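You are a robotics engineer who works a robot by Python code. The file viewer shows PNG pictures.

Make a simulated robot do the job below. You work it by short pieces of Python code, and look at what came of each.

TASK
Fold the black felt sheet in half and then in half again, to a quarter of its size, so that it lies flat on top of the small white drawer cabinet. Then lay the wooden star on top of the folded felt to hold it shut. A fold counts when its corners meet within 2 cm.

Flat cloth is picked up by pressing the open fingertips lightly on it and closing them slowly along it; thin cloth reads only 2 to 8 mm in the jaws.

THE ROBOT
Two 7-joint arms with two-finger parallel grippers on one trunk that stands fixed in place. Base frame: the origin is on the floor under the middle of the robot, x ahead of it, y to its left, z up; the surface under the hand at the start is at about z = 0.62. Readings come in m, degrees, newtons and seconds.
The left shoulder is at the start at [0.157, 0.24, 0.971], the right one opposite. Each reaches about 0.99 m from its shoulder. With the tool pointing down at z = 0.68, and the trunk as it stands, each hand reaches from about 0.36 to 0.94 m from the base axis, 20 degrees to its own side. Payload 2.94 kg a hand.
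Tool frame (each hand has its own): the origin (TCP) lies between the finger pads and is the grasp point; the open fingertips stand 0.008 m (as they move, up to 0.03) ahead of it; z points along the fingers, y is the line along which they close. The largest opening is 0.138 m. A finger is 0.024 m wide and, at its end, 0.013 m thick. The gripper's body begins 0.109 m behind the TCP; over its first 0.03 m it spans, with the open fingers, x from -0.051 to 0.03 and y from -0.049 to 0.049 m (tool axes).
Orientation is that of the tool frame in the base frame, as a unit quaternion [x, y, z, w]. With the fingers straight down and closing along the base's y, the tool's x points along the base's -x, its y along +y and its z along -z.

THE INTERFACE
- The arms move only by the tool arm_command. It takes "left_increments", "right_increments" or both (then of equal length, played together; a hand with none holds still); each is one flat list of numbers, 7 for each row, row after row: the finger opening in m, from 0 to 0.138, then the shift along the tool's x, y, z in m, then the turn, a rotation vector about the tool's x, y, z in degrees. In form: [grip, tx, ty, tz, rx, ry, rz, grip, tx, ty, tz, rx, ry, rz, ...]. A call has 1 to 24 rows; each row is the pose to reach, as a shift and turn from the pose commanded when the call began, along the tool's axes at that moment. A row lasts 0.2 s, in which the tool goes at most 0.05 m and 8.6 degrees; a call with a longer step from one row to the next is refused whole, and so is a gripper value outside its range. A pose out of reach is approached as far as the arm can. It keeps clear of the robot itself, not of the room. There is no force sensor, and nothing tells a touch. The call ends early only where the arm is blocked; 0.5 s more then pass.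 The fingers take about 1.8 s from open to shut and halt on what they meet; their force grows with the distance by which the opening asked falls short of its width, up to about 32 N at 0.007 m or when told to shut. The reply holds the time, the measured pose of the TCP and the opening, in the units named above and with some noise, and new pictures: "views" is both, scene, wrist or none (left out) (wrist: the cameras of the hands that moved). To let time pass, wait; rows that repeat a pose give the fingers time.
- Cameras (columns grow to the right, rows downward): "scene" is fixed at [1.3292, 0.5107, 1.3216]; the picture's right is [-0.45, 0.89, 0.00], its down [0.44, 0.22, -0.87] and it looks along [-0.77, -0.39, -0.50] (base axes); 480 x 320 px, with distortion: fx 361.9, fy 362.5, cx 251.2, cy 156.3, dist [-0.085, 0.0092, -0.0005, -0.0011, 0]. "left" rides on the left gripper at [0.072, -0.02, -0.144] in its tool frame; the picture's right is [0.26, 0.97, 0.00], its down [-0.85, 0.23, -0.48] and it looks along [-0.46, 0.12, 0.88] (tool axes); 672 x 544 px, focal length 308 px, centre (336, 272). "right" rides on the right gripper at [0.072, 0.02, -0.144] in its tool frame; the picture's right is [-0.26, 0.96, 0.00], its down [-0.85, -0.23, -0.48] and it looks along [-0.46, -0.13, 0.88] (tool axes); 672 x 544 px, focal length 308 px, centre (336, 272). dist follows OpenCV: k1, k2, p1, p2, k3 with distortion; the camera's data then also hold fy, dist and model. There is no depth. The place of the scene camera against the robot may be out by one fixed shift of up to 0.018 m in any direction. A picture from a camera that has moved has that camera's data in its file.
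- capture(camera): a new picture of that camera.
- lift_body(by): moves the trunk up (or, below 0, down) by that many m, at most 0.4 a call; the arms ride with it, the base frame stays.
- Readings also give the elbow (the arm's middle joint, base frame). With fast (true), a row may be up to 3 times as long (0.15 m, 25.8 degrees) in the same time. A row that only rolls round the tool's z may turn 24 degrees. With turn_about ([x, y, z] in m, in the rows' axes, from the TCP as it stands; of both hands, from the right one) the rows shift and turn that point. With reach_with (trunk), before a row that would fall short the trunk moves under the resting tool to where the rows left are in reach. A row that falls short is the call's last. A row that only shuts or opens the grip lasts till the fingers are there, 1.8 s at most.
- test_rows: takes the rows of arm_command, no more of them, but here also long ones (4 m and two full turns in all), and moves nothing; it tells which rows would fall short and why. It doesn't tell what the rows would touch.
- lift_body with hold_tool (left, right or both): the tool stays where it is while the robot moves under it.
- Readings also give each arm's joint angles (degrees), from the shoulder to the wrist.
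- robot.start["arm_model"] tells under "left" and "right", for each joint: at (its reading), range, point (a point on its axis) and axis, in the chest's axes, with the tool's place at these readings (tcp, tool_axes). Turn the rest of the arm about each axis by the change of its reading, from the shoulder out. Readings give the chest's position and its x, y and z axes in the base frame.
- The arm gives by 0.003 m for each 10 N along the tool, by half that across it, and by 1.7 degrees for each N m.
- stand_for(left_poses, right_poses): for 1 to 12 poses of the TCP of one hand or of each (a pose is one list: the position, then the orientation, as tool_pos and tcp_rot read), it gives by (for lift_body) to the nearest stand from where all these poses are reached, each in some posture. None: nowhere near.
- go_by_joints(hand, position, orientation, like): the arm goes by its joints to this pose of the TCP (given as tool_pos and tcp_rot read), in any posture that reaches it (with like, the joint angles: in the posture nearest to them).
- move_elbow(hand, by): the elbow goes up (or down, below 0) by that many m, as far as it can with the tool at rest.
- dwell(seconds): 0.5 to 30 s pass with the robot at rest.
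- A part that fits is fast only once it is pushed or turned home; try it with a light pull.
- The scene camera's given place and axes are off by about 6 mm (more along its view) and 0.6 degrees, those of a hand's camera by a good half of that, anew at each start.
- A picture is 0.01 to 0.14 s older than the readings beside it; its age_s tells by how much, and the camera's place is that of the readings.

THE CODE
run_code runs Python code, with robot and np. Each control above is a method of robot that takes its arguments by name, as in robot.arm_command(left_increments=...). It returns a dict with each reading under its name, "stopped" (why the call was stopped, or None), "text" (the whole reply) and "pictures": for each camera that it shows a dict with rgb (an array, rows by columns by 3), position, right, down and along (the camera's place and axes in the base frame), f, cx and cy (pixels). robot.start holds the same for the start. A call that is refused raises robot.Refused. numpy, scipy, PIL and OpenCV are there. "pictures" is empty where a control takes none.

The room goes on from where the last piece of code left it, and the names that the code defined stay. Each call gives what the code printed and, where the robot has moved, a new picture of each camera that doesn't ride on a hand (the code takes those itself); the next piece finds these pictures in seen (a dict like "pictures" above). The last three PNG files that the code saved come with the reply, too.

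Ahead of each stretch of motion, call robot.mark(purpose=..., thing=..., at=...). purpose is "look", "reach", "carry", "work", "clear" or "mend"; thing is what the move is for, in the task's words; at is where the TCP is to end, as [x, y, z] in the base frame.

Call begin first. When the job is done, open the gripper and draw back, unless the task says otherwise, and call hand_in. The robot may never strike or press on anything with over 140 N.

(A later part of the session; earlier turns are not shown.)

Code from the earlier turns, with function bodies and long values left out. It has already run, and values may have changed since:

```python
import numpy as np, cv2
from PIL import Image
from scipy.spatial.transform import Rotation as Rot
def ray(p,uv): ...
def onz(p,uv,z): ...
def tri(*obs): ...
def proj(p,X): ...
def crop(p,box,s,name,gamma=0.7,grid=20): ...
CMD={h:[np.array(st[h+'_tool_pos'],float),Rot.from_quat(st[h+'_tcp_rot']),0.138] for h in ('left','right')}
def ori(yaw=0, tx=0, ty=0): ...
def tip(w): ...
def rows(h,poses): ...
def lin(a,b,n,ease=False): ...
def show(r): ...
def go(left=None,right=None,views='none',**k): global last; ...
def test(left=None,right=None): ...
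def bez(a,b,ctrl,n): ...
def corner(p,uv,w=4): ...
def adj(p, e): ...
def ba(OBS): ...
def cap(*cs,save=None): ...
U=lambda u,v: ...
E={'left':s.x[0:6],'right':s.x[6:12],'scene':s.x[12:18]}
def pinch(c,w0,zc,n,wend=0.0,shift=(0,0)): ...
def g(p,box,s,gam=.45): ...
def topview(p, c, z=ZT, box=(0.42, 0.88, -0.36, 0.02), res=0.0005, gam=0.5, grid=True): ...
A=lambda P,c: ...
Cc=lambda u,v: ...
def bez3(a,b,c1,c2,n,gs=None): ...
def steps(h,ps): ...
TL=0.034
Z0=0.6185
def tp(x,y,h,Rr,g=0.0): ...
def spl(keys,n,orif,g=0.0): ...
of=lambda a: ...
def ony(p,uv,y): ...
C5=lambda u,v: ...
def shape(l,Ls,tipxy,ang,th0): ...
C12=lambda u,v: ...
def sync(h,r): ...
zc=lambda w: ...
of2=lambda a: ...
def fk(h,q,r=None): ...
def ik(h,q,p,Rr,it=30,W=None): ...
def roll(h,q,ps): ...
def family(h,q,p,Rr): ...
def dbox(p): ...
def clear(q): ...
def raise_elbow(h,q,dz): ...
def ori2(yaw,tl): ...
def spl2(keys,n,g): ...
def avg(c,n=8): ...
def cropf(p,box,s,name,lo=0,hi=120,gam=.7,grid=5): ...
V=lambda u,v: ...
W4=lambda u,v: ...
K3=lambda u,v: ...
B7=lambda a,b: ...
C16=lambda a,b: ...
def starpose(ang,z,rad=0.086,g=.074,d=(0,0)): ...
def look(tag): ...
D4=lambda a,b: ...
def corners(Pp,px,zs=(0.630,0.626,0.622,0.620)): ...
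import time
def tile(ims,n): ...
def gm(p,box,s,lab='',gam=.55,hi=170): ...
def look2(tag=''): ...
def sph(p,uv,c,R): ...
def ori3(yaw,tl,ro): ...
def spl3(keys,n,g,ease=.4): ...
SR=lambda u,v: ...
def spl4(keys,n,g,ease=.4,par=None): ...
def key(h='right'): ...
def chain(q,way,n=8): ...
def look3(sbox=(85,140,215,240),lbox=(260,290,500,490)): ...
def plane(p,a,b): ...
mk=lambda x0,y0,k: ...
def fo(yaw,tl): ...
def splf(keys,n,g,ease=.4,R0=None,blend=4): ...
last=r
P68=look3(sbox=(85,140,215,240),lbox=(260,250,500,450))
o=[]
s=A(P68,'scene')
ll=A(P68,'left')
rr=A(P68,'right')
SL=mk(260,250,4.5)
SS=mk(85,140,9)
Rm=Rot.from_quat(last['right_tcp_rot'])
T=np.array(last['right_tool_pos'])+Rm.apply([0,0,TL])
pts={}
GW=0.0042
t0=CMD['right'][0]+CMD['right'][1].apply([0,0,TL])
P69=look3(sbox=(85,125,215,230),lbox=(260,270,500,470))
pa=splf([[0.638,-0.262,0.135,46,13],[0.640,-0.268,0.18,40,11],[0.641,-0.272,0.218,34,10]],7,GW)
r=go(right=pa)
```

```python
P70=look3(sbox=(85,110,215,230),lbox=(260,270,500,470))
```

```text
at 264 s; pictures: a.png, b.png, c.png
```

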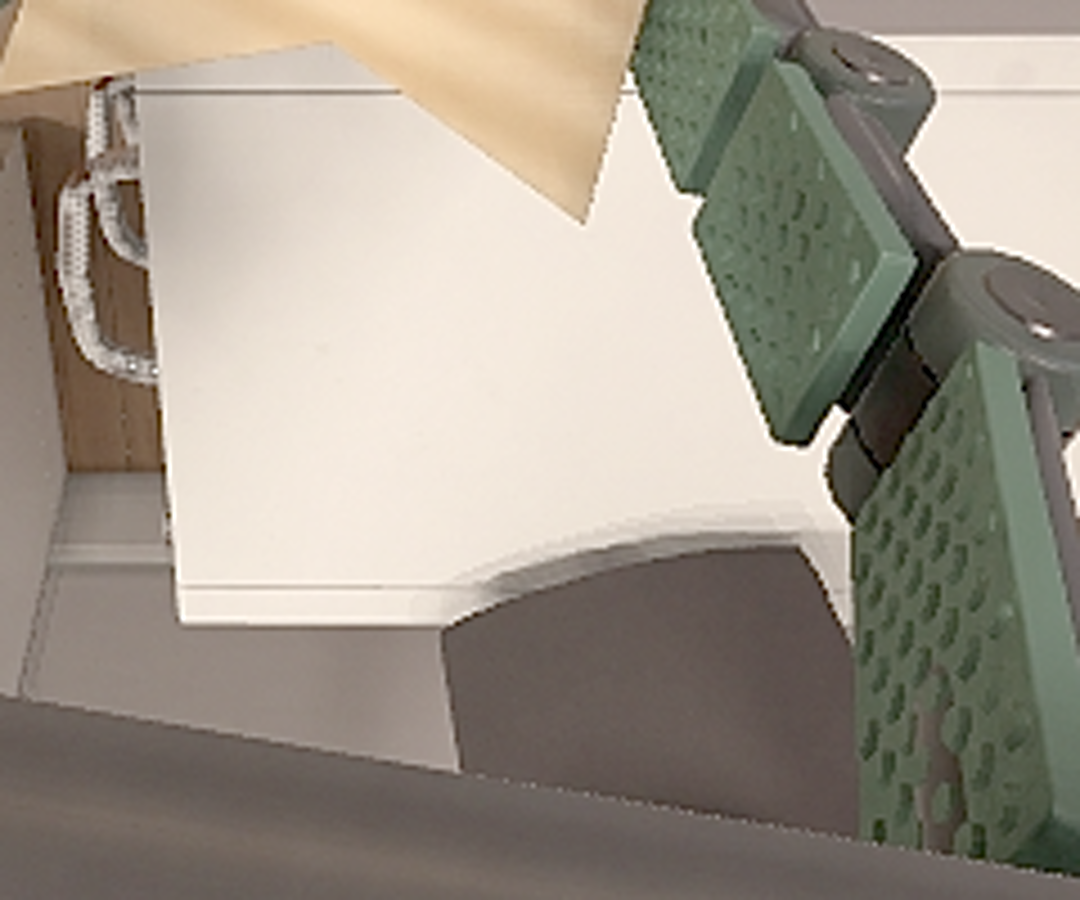

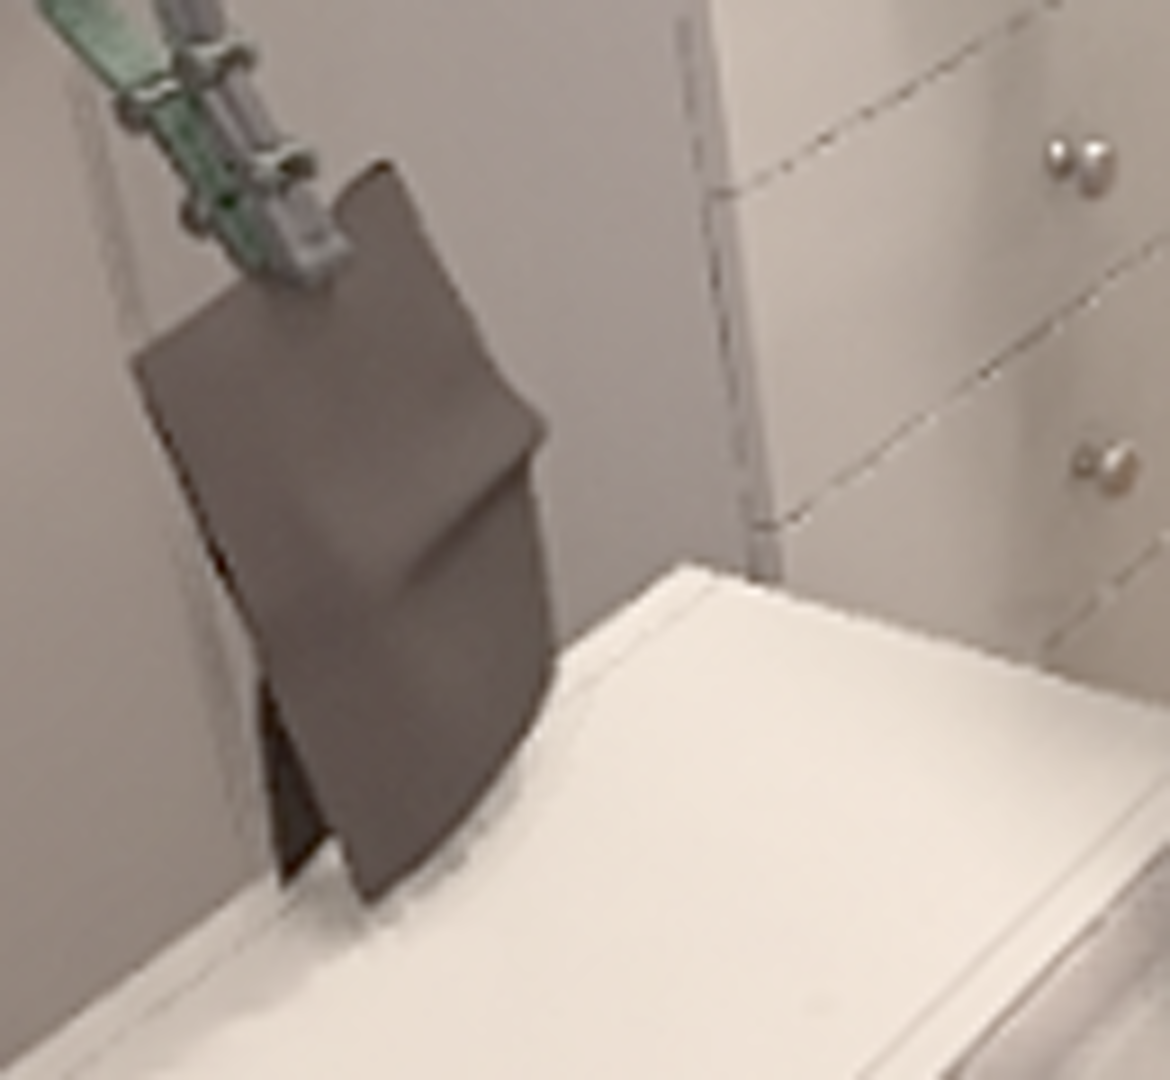

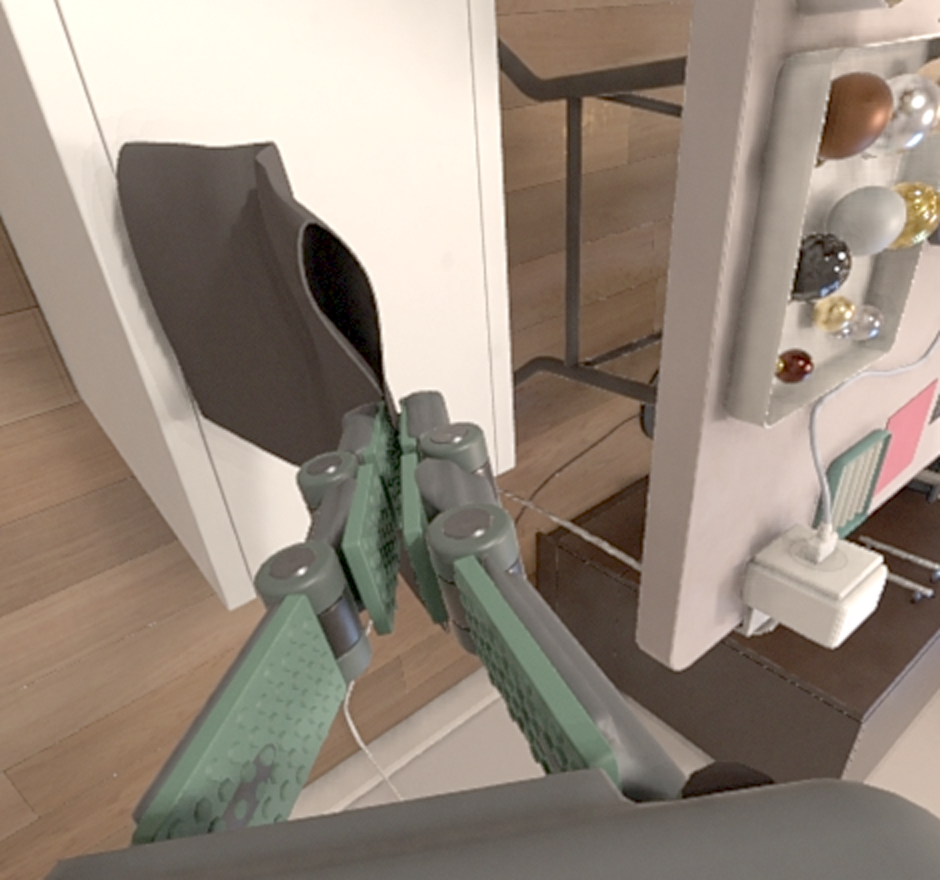

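```python
s=A(P70,'scene');ll=A(P70,'left');rr=A(P70,'right');SL=mk(260,270,4.5);SS=mk(85,110,9)
Rm=Rot.from_quat(last['right_tcp_rot']);T=np.array(last['right_tool_pos'])+Rm.apply([0,0,TL]);print('tip',T)
pts={}
pts['c34']=tri((s,SS(130,360)),(rr,SR(445,628)))
pts['tubeA']=tri((s,SS(388,158)),(rr,SR(309,222)))
pts['tubeB']=tri((s,SS(557,672)),(rr,SR(123,144)),(ll,SL(441,632)))
pts['outer corner']=tri((s,SS(370,908)),(ll,SL(800,546)))
pts['inner corner']=tri((s,SS(283,888)),(rr,SR(204,418)))
pts['vertex']=tri((s,SS(548,430)),(rr,SR(272,142)))
for k_,(X,e) in pts.items(): print(k_,X.round(4),e,'rel',(X-T).round(3))
```

```text
tip [ 0.6426 -0.274   0.8388]
c34 [ 0.7213 -0.2774  0.8494] [0.0016, 0.0016] rel [ 0.079 -0.003  0.011]
tubeA [ 0.5779 -0.3022  0.8554] [0.0014, 0.0014] rel [-0.065 -0.028  0.017]
tubeB [ 0.5582 -0.285   0.6374] [0.0047, 0.0018, 0.0047] rel [-0.084 -0.011 -0.201]
outer corner [ 0.6977 -0.2534  0.627 ] [0.002, 0.002] rel [ 0.055  0.021 -0.212]
inner corner [ 0.7037 -0.2865  0.6262] [0.001, 0.001] rel [ 0.061 -0.012 -0.213]
vertex [ 0.5645 -0.26    0.7498] [0.0016, 0.0016] rel [-0.078  0.014 -0.089]
at 264 s; pictures: none, as the robot has not moved
```

```python
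pa=splf([[0.641,-0.272,0.218,34,10],[0.639,-0.258,0.206,35,10],[0.634,-0.229,0.196,36,10],[0.630,-0.204,0.170,38,10]],8,GW,ease=.3)
print(steps('right',pa))
robot.mark(purpose='work',thing='black felt sheet (second fold: lay the lower half under)',at=[0.636,-0.257,0.665])
r=go(right=pa)
if r['stopped']: sync('right',r)
P71=look3(sbox=(95,120,215,230),lbox=(260,270,500,470))
```

```text
(np.float64(0.01249244273611086), np.float64(0.617704702822703))
t 266.3 stopped None
left [0.5228 0.1093 0.8589] err [-2.2 -0.7 -1.1] rot err [ 0.2 -0.  -0.1] grip 0.0813 J [118.0, 67.2, -71.0, 131.0, 114.5, -89.1, -14.6] elb [0.4279, 0.4525, 1.1102]
right [ 0.6303 -0.2255  0.8181] err [ 1.7717 -0.2297  3.1159] rot err [-0.3 -0.1 -0.1] grip 0.0037 J [88.7, 90.7, -61.9, 114.7, 128.4, -61.5, 32.6] elb [0.316, -0.5719, 1.0388]
at 266 s; pictures: scene, a.png, b.png, c.png
```

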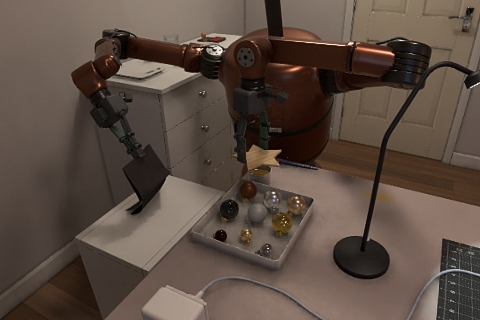

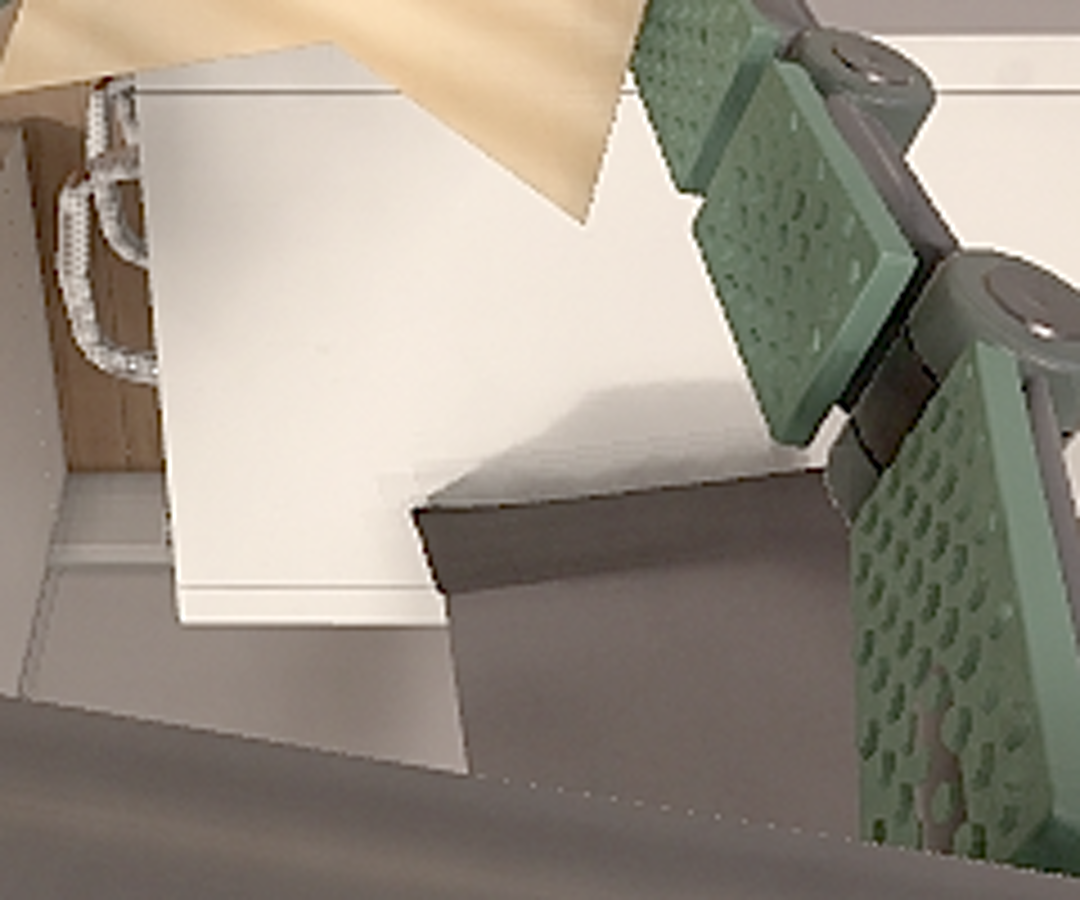

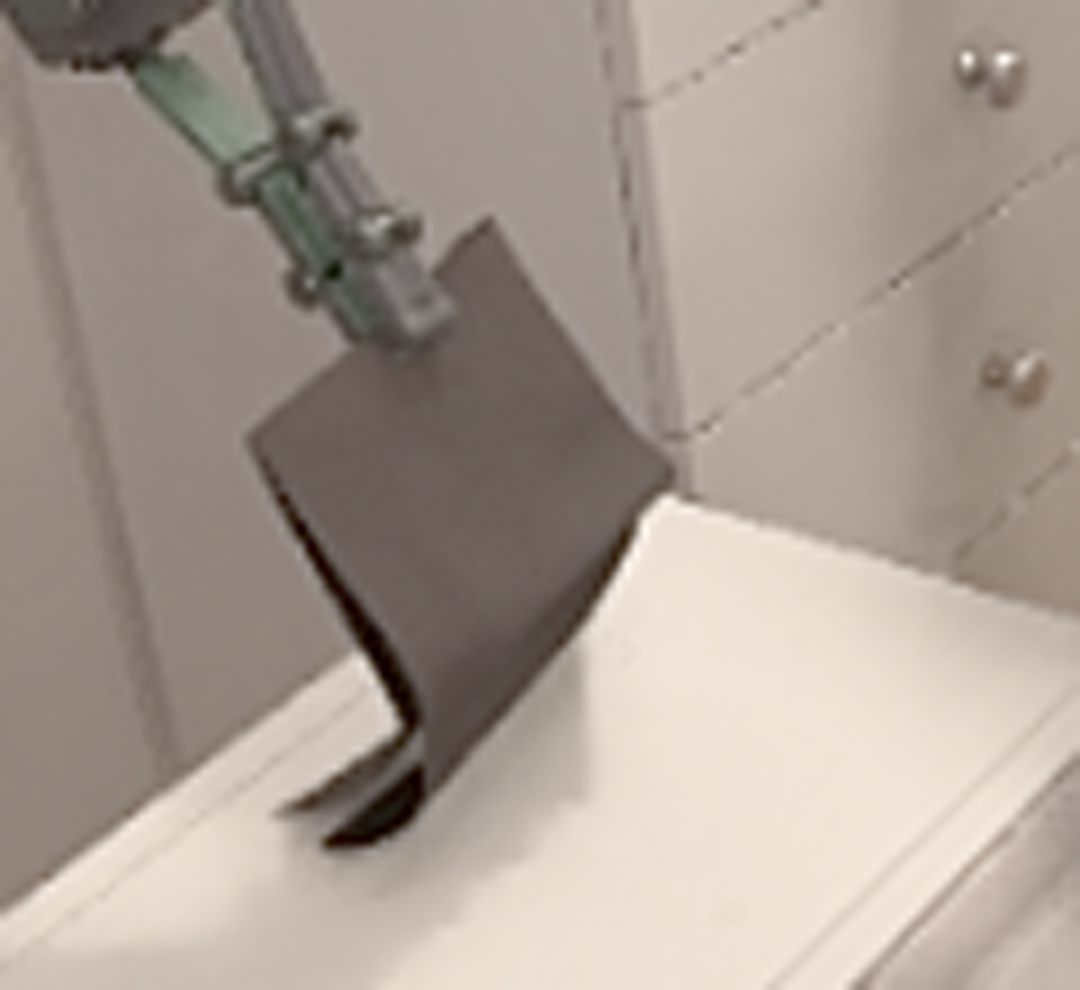

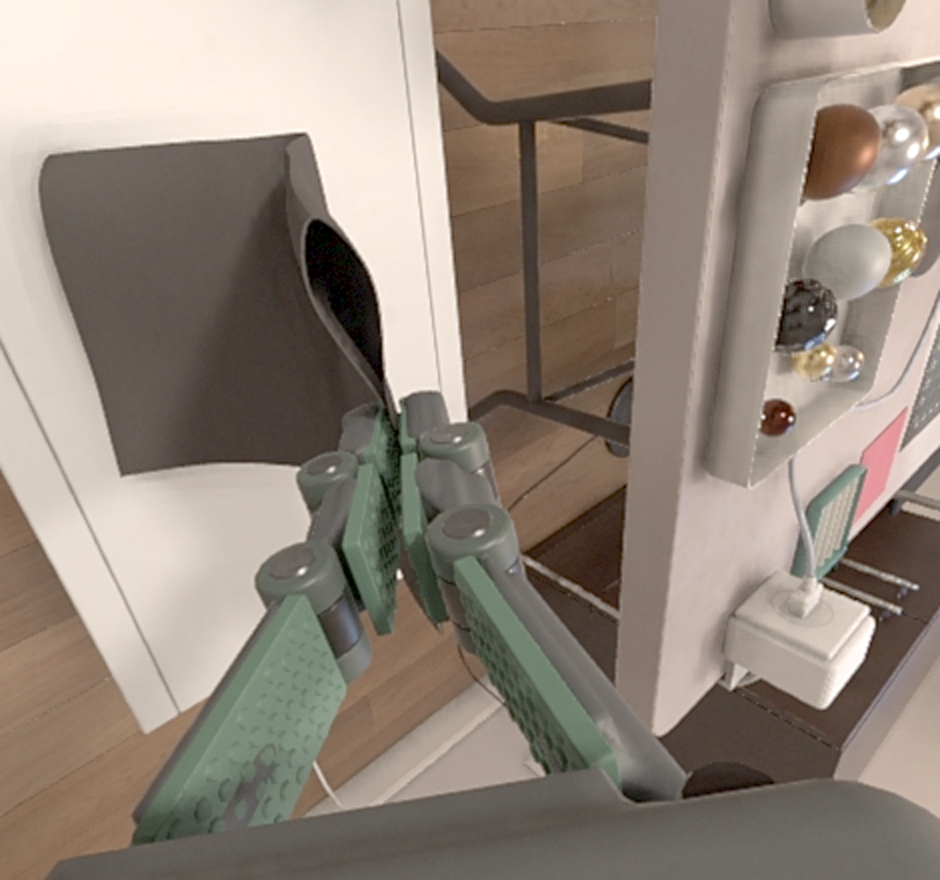

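```python
s=A(P71,'scene');rr=A(P71,'right');SS=mk(95,120,9)
print('inner',tri((s,SS(277,815)),(rr,SR(121,476))),'outer',onz(s,SS(320,848),0.62),'tubeB',onz(rr,SR(47,157),0.626))
pa=splf([[0.630,-0.204,0.170,38,10],[0.624,-0.168,0.155,39,10],[0.619,-0.140,0.125,40,10]],7,GW,ease=.3)
q0=np.array(last['right_joint angles']);q,e=roll('right',q0,pa)[-1];print(q,e,fk('right',q)[2][5],steps('right',pa))
r=go(right=pa)
if r['stopped']: sync('right',r)
P72=look3(sbox=(105,140,215,240),lbox=(260,250,500,450))
```

```text
inner (array([ 0.6878, -0.2654,  0.6151]), [0.0, 0.0]) outer [ 0.6993 -0.2331  0.62  ] tubeB [ 0.5453 -0.2454  0.626 ]
[ 86.  85. -65. 121. 121. -51.  40.] [ 0.343 -0.564  1.017] [ 0.6076 -0.3284  0.9614] (np.float64(0.013122464540056234), np.float64(0.3333745727336082))
t 268.2 stopped None
left [0.5228 0.1094 0.8589] err [-2.2 -0.6 -1.1] rot err [ 0.2 -0.  -0.1] grip 0.0813 J [118.0, 67.2, -71.0, 131.0, 114.5, -89.1, -14.6] elb [0.4279, 0.4525, 1.1102]
right [ 0.6205 -0.165   0.7711] err [ 2.8134 -2.8318  1.8542] rot err [-0.5  0.3 -0.1] grip 0.0037 J [86.0, 85.0, -64.0, 120.2, 120.8, -52.7, 40.1] elb [0.3419, -0.5635, 1.0194]
at 268 s; pictures: scene, a.png, b.png, c.png
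```

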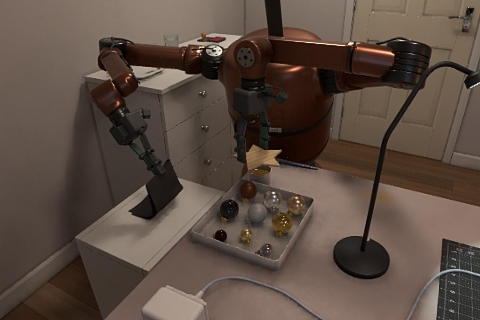

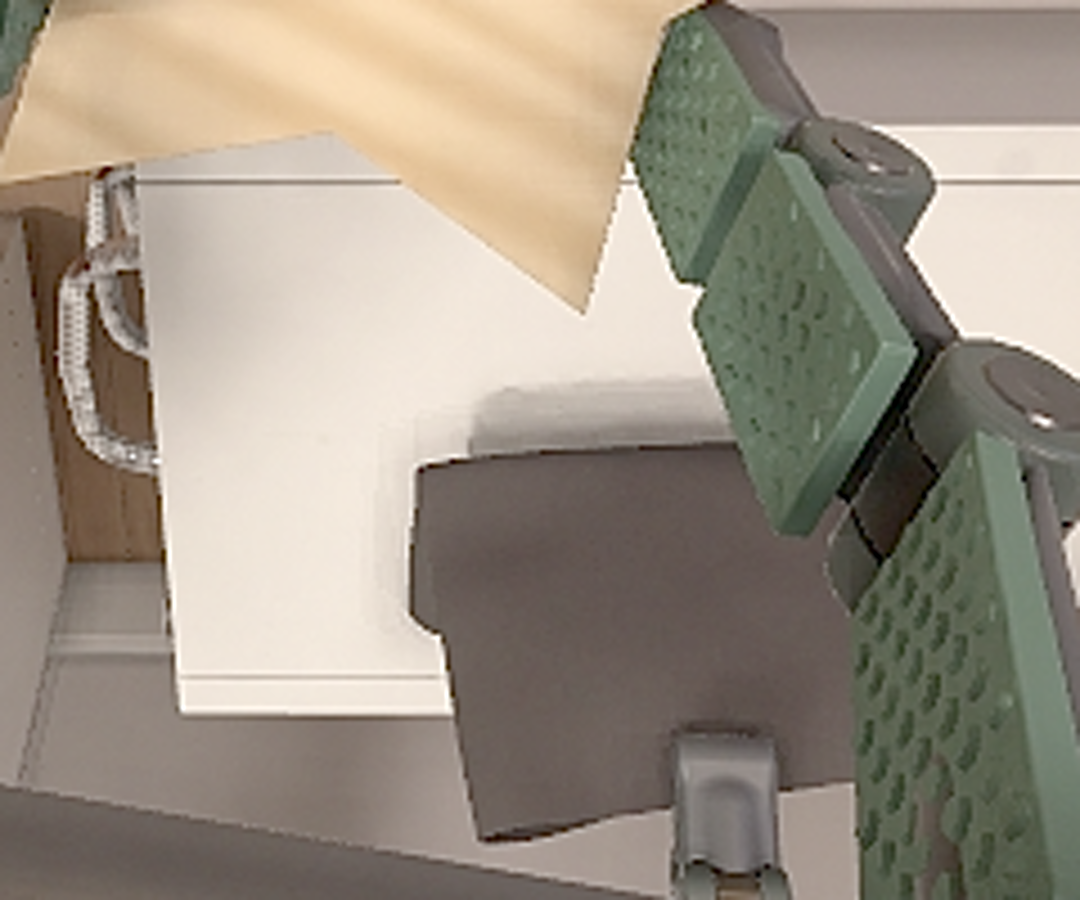

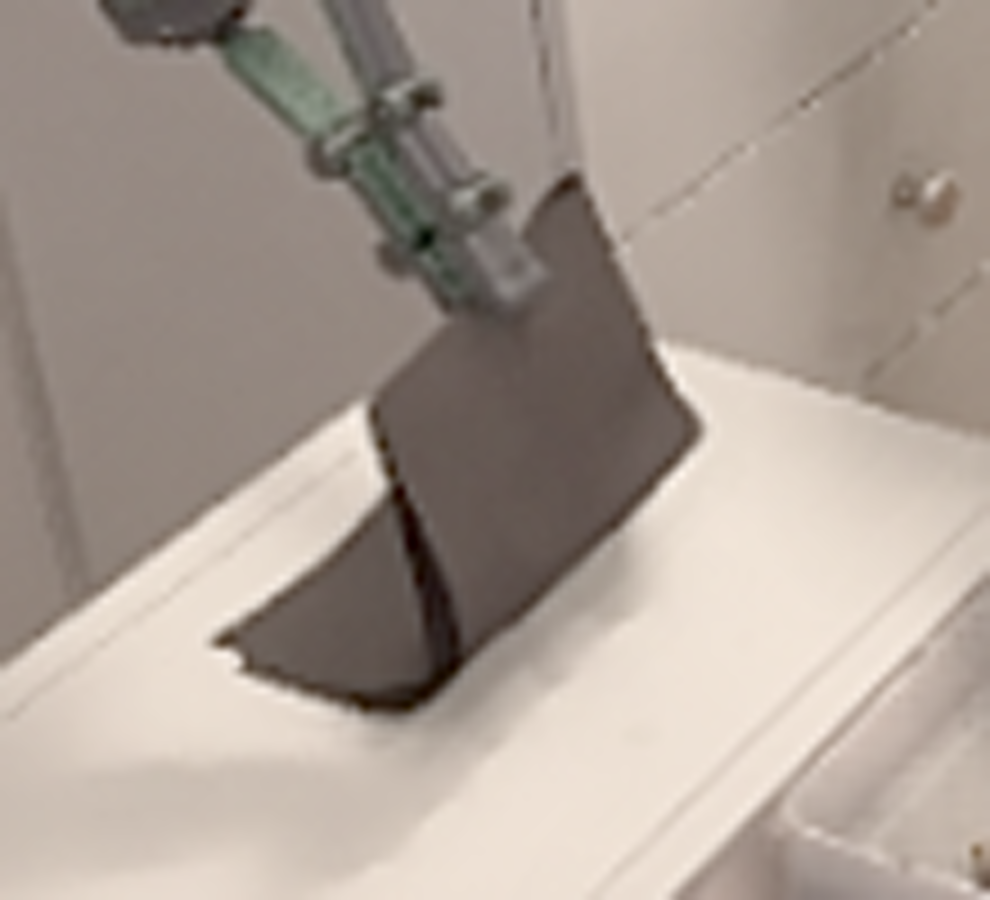

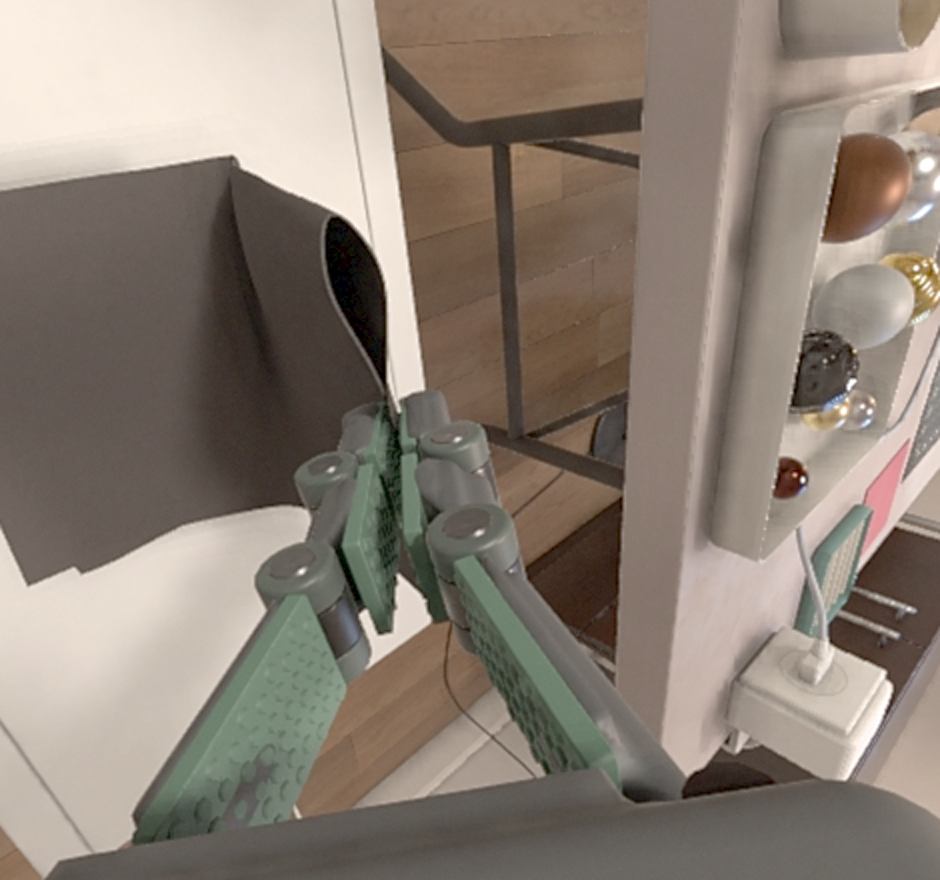

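```python
R72=avg('right',4);S72=avg('scene',16);s=adj(S72,E['scene']);rr=adj(R72,E['right']);SS=mk(105,140,9)
a_=tri((s,SS(211,643)),(rr,SR(29,584)));b_=tri((s,SS(242,668)),(rr,SR(81,574)));print(a_,b_)
a=onz(rr,SR(29,584),0.621);b=onz(rr,SR(81,574),0.619);print(a,b,np.linalg.norm(a-b))
crop(R72,(40,70,360,360),3.5,'a.png',gamma=.5)
cropf(S72,(122,155,192,225),15,'b.png',lo=5,hi=100,gam=.6)
Image.fromarray(topview(R72,'right',0.621,box=(0.50,0.76,-0.30,-0.06),res=0.0003)).save('c.png')
```

```text
(array([ 0.6863, -0.2544,  0.6142]), [0.0008, 0.0008]) (array([ 0.6923, -0.2351,  0.6143]), [0.0001, 0.0001])
[ 0.6821 -0.2536  0.621 ] [ 0.6896 -0.2352  0.619 ] 0.020017744121331917
at 268 s; pictures: a.png, b.png, c.png
```

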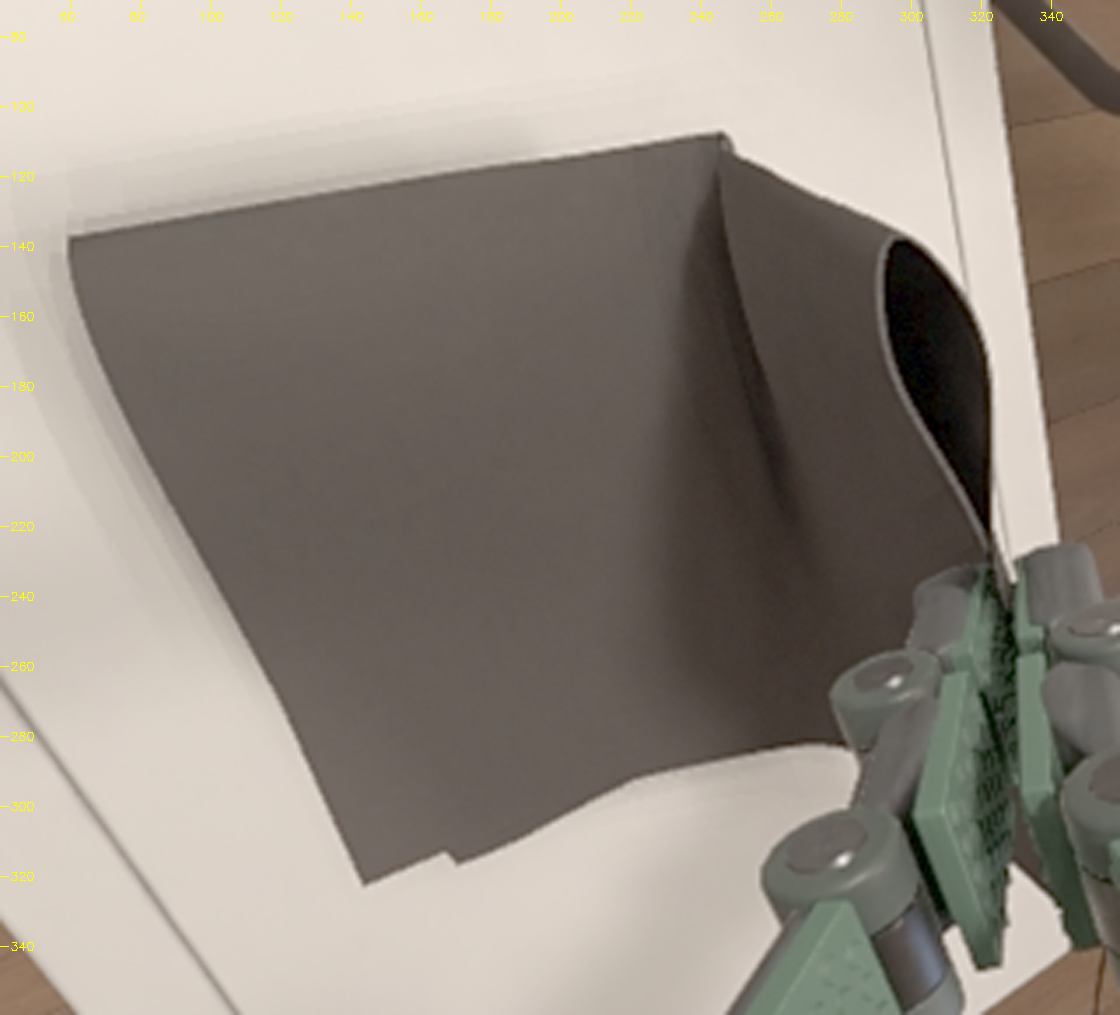

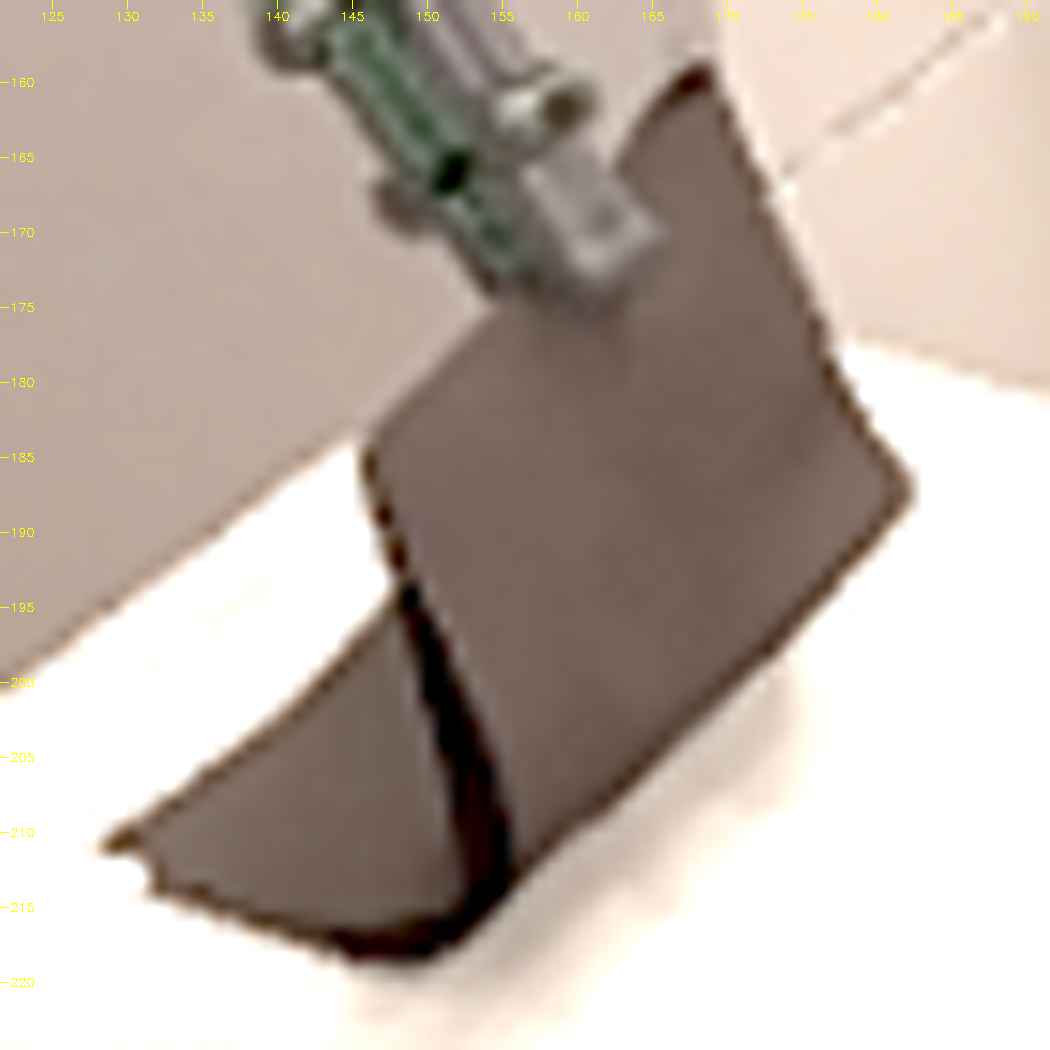

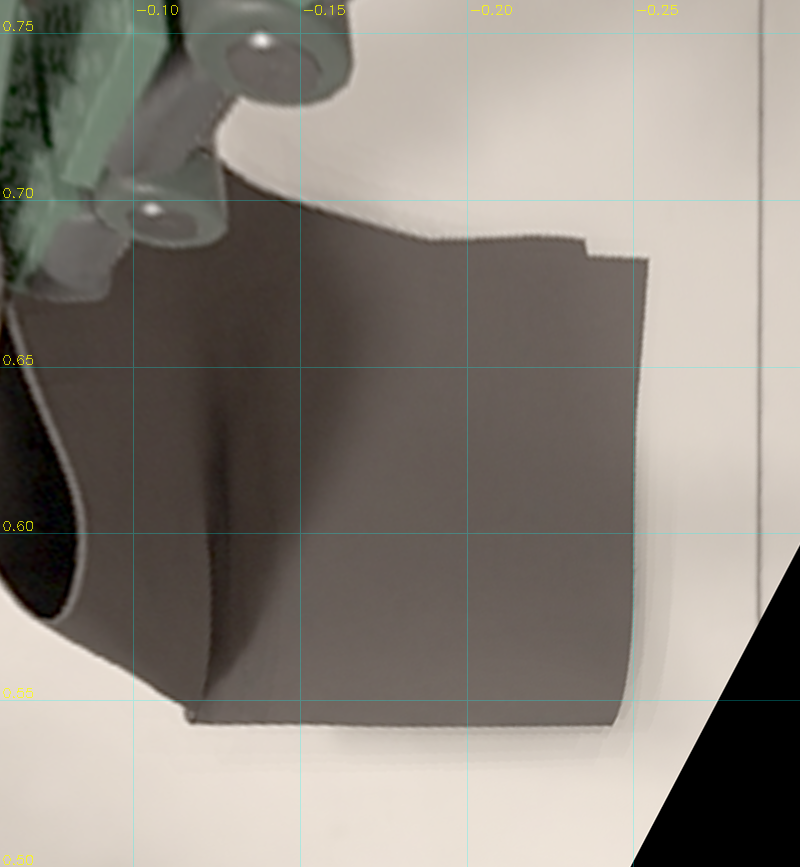

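```python
q0=np.array(last['right_joint angles'])
pa=splf([[0.619,-0.140,0.125,40,10],[0.613,-0.100,0.108,18,6],[0.607,-0.066,0.072,-4,3],[0.604,-0.052,0.042,-15,2]],12,GW,ease=.3)
WAIT3=[np.array([0.52,0.19,0.87]),CMD['left'][1],0.074]
pl=lin(CMD['left'],WAIT3,6,True)+[WAIT3]*6
print(steps('right',pa))
ql=np.array(last['left_joint angles']);el=roll('left',ql,pl)[-1];print('left',el)
for (q,e),p in list(zip(roll('right',q0,pa),pa))[1::2]: w=fk('right',q)[2][5];print(q,e,round(clear(q),3),w.round(3),round(el[1][0]+0.52+e[0]+w[0],3))
R_=pa[-1][1];print('cam',pa[-1][0]+R_.apply([0.072,0.02,-0.144]),'body corner',pa[-1][0]+R_.apply([0,0.049,-0.109]))
r=test(left=pl,right=pa)
```

```text
(np.float64(0.014828611657547628), np.float64(5.909480490123908))
left (array([116.,  80., -69., 134., 117., -91., -24.]), array([0.373, 0.516, 1.107]))
[ 91.  82. -68. 126. 107. -54.  56.] [ 0.364 -0.55   1.022] 0.09 [ 0.594 -0.279  0.984] 1.851
[ 97.  75. -73. 129.  95. -63.  71.] [ 0.403 -0.519  1.026] 0.099 [ 0.581 -0.209  0.994] 1.877
[103.  65. -77. 129.  88. -73.  84.] [ 0.449 -0.468  1.029] 0.119 [ 0.568 -0.129  1.002] 1.91
[106.  55. -82. 126.  85. -82.  91.] [ 0.485 -0.41   1.03 ] 0.136 [ 0.561 -0.063  0.979] 1.939
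[108.  47. -86. 122.  84. -88.  95.] [ 0.506 -0.362  1.026] 0.151 [ 0.558 -0.013  0.955] 1.957
[109.  41. -88. 118.  84. -91.  97.] [ 0.517 -0.326  1.02 ] 0.161 [0.558 0.024 0.939] 1.968
cam [0.5038 0.0066 0.8148] body corner [0.5795 0.0311 0.7844]
every row is in reach
at 268 s; pictures: scene
```

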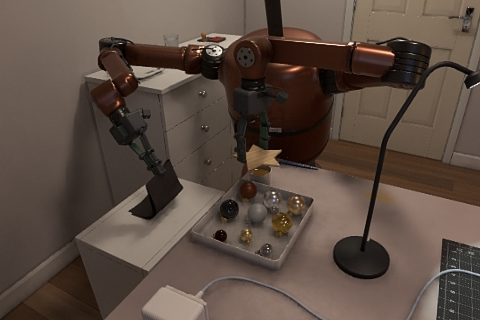

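```python
robot.mark(purpose='mend',thing='black felt sheet (line up the layers of the lower half)',at=pa[-1][0].round(3).tolist())
r=go(left=pl,right=pa)
if r['stopped']: sync('right',r);sync('left',r)
P73=look3(sbox=(105,150,225,250),lbox=(260,270,500,470))
crop(P73['right'],(0,0,672,544),1.7,'c.png',gamma=.55,grid=50)
```

```text
t 271.6 stopped None
left [0.5183 0.1897 0.87  ] err [-1.7 -0.3  0. ] rot err [ 0.2 -0.  -0.1] grip 0.0813 J [114.9, 79.7, -68.7, 134.2, 116.4, -91.2, -23.7] elb [0.3734, 0.5153, 1.105]
right [ 0.5997 -0.0455  0.6936] err [ 1.1433 -2.0138  0.6364] rot err [-0.   0.  -0.1] grip 0.0037 J [108.6, 41.7, -88.3, 118.1, 83.9, -91.0, 96.7] elb [0.5134, -0.3266, 1.0215]
at 272 s; pictures: scene, a.png, b.png, c.png
```

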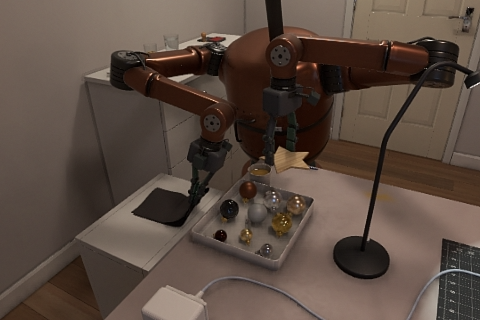

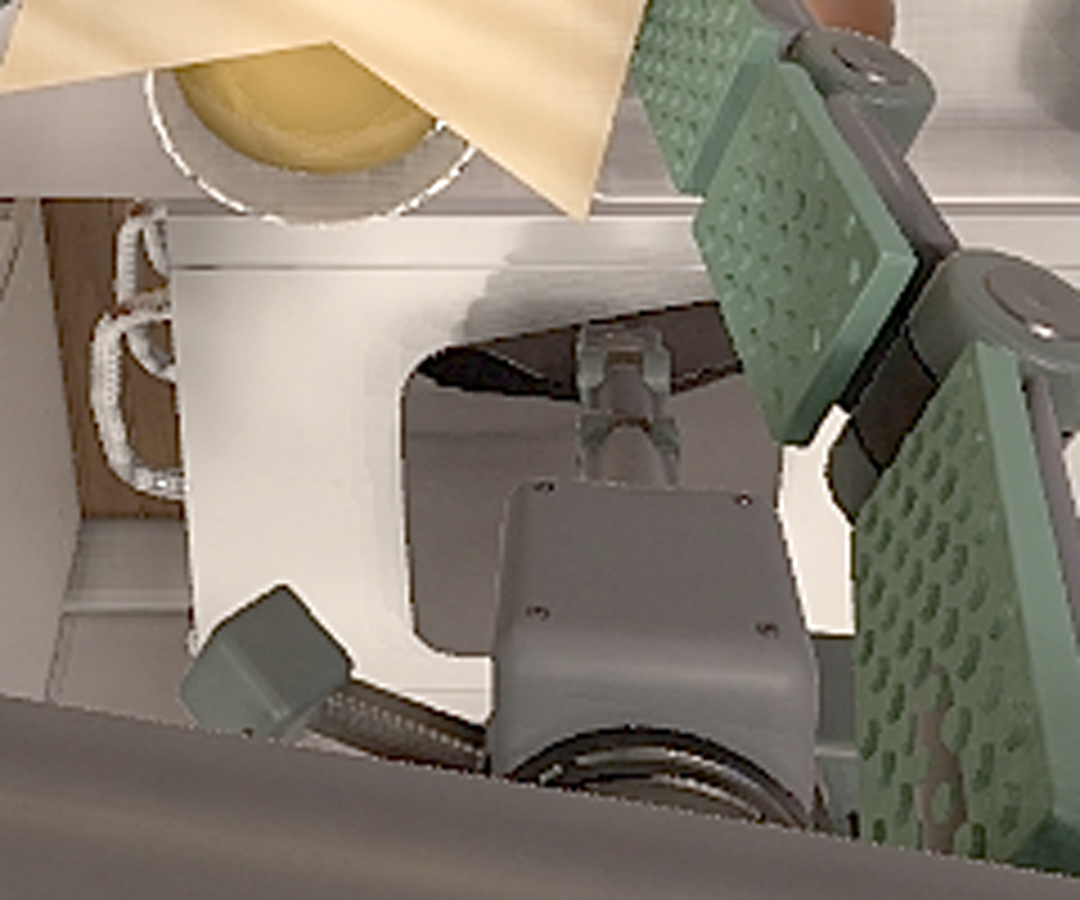

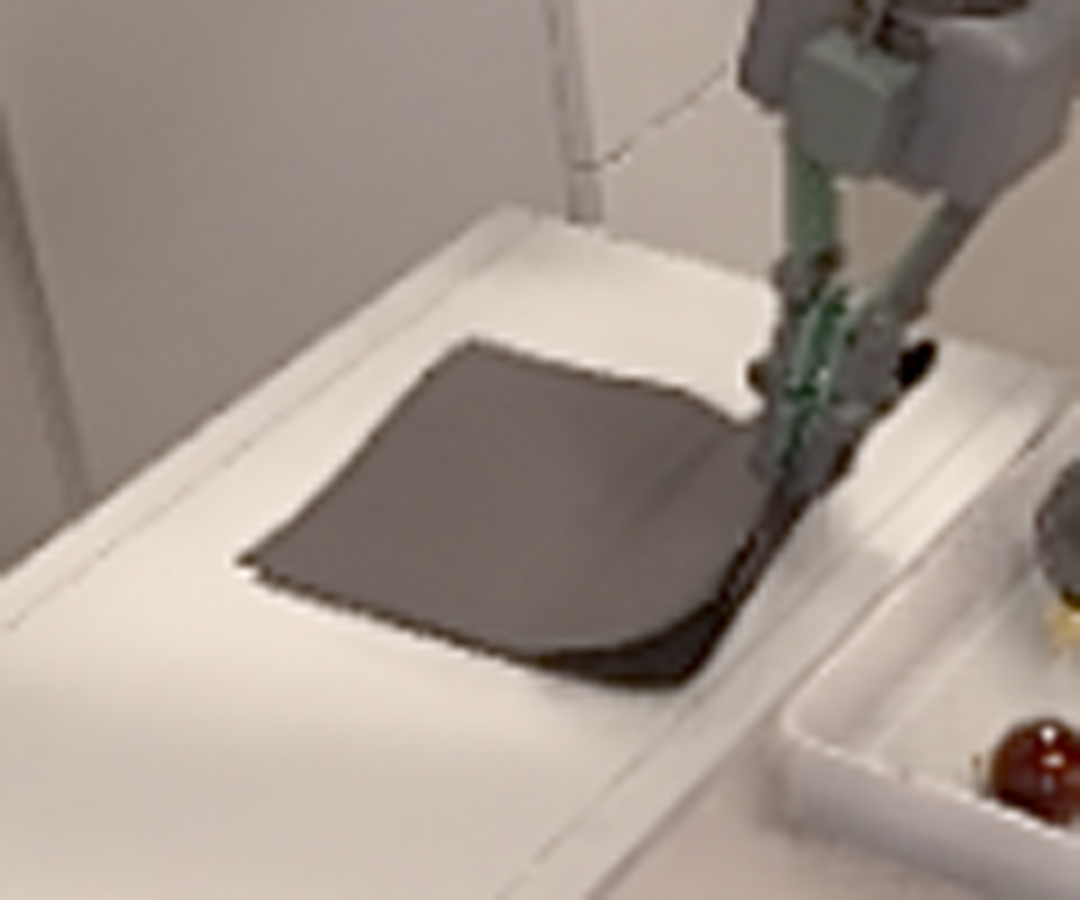

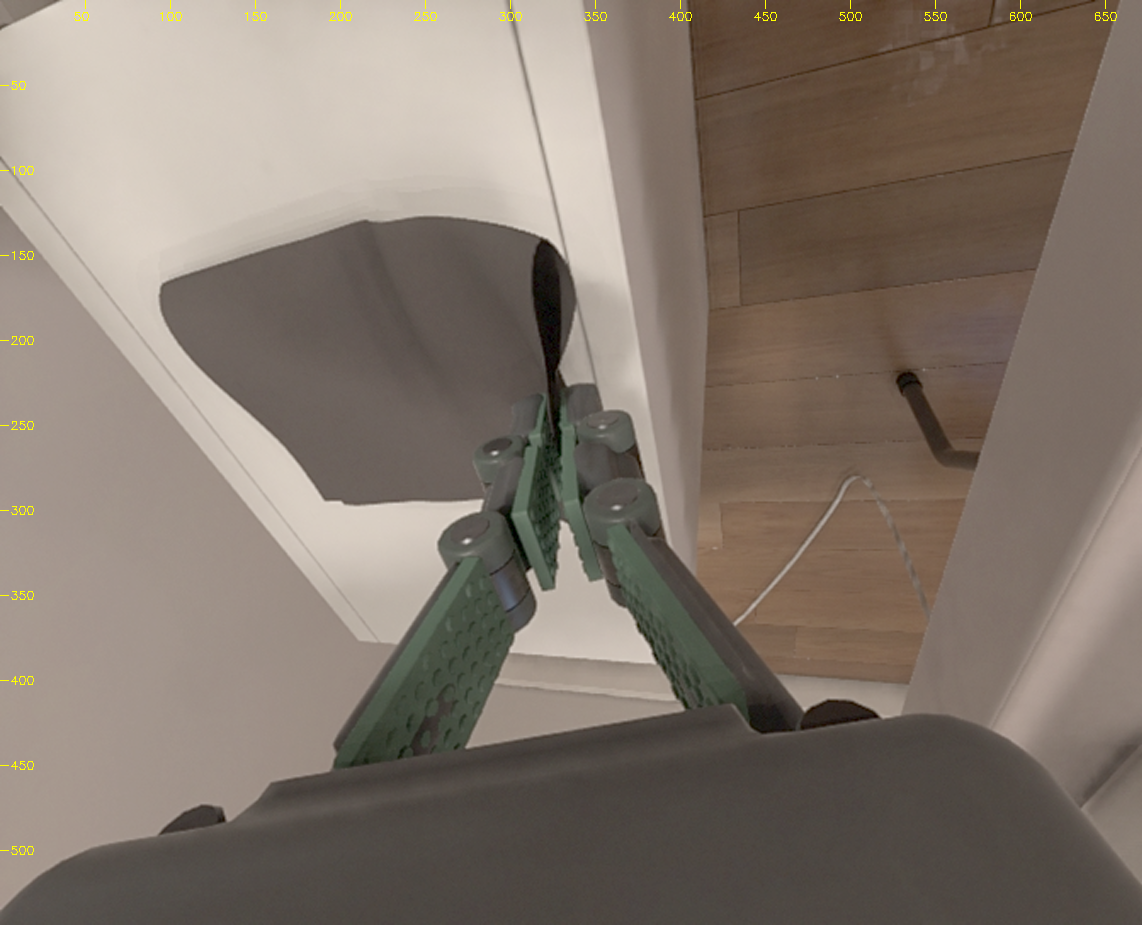

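```python
R73=avg('right',5);S73=avg('scene',20);s=adj(S73,E['scene']);rr=adj(R73,E['right'])
cropf(R73,(170,265,250,315),12,'a.png',lo=0,hi=200,gam=.6,grid=10)
cropf(S73,(124,175,214,235),12,'b.png',lo=5,hi=100,gam=.6)
Image.fromarray(topview(R73,'right',0.621,box=(0.50,0.76,-0.30,-0.02),res=0.0003)).save('c.png')
```

```text
at 272 s; pictures: a.png, b.png, c.png
```

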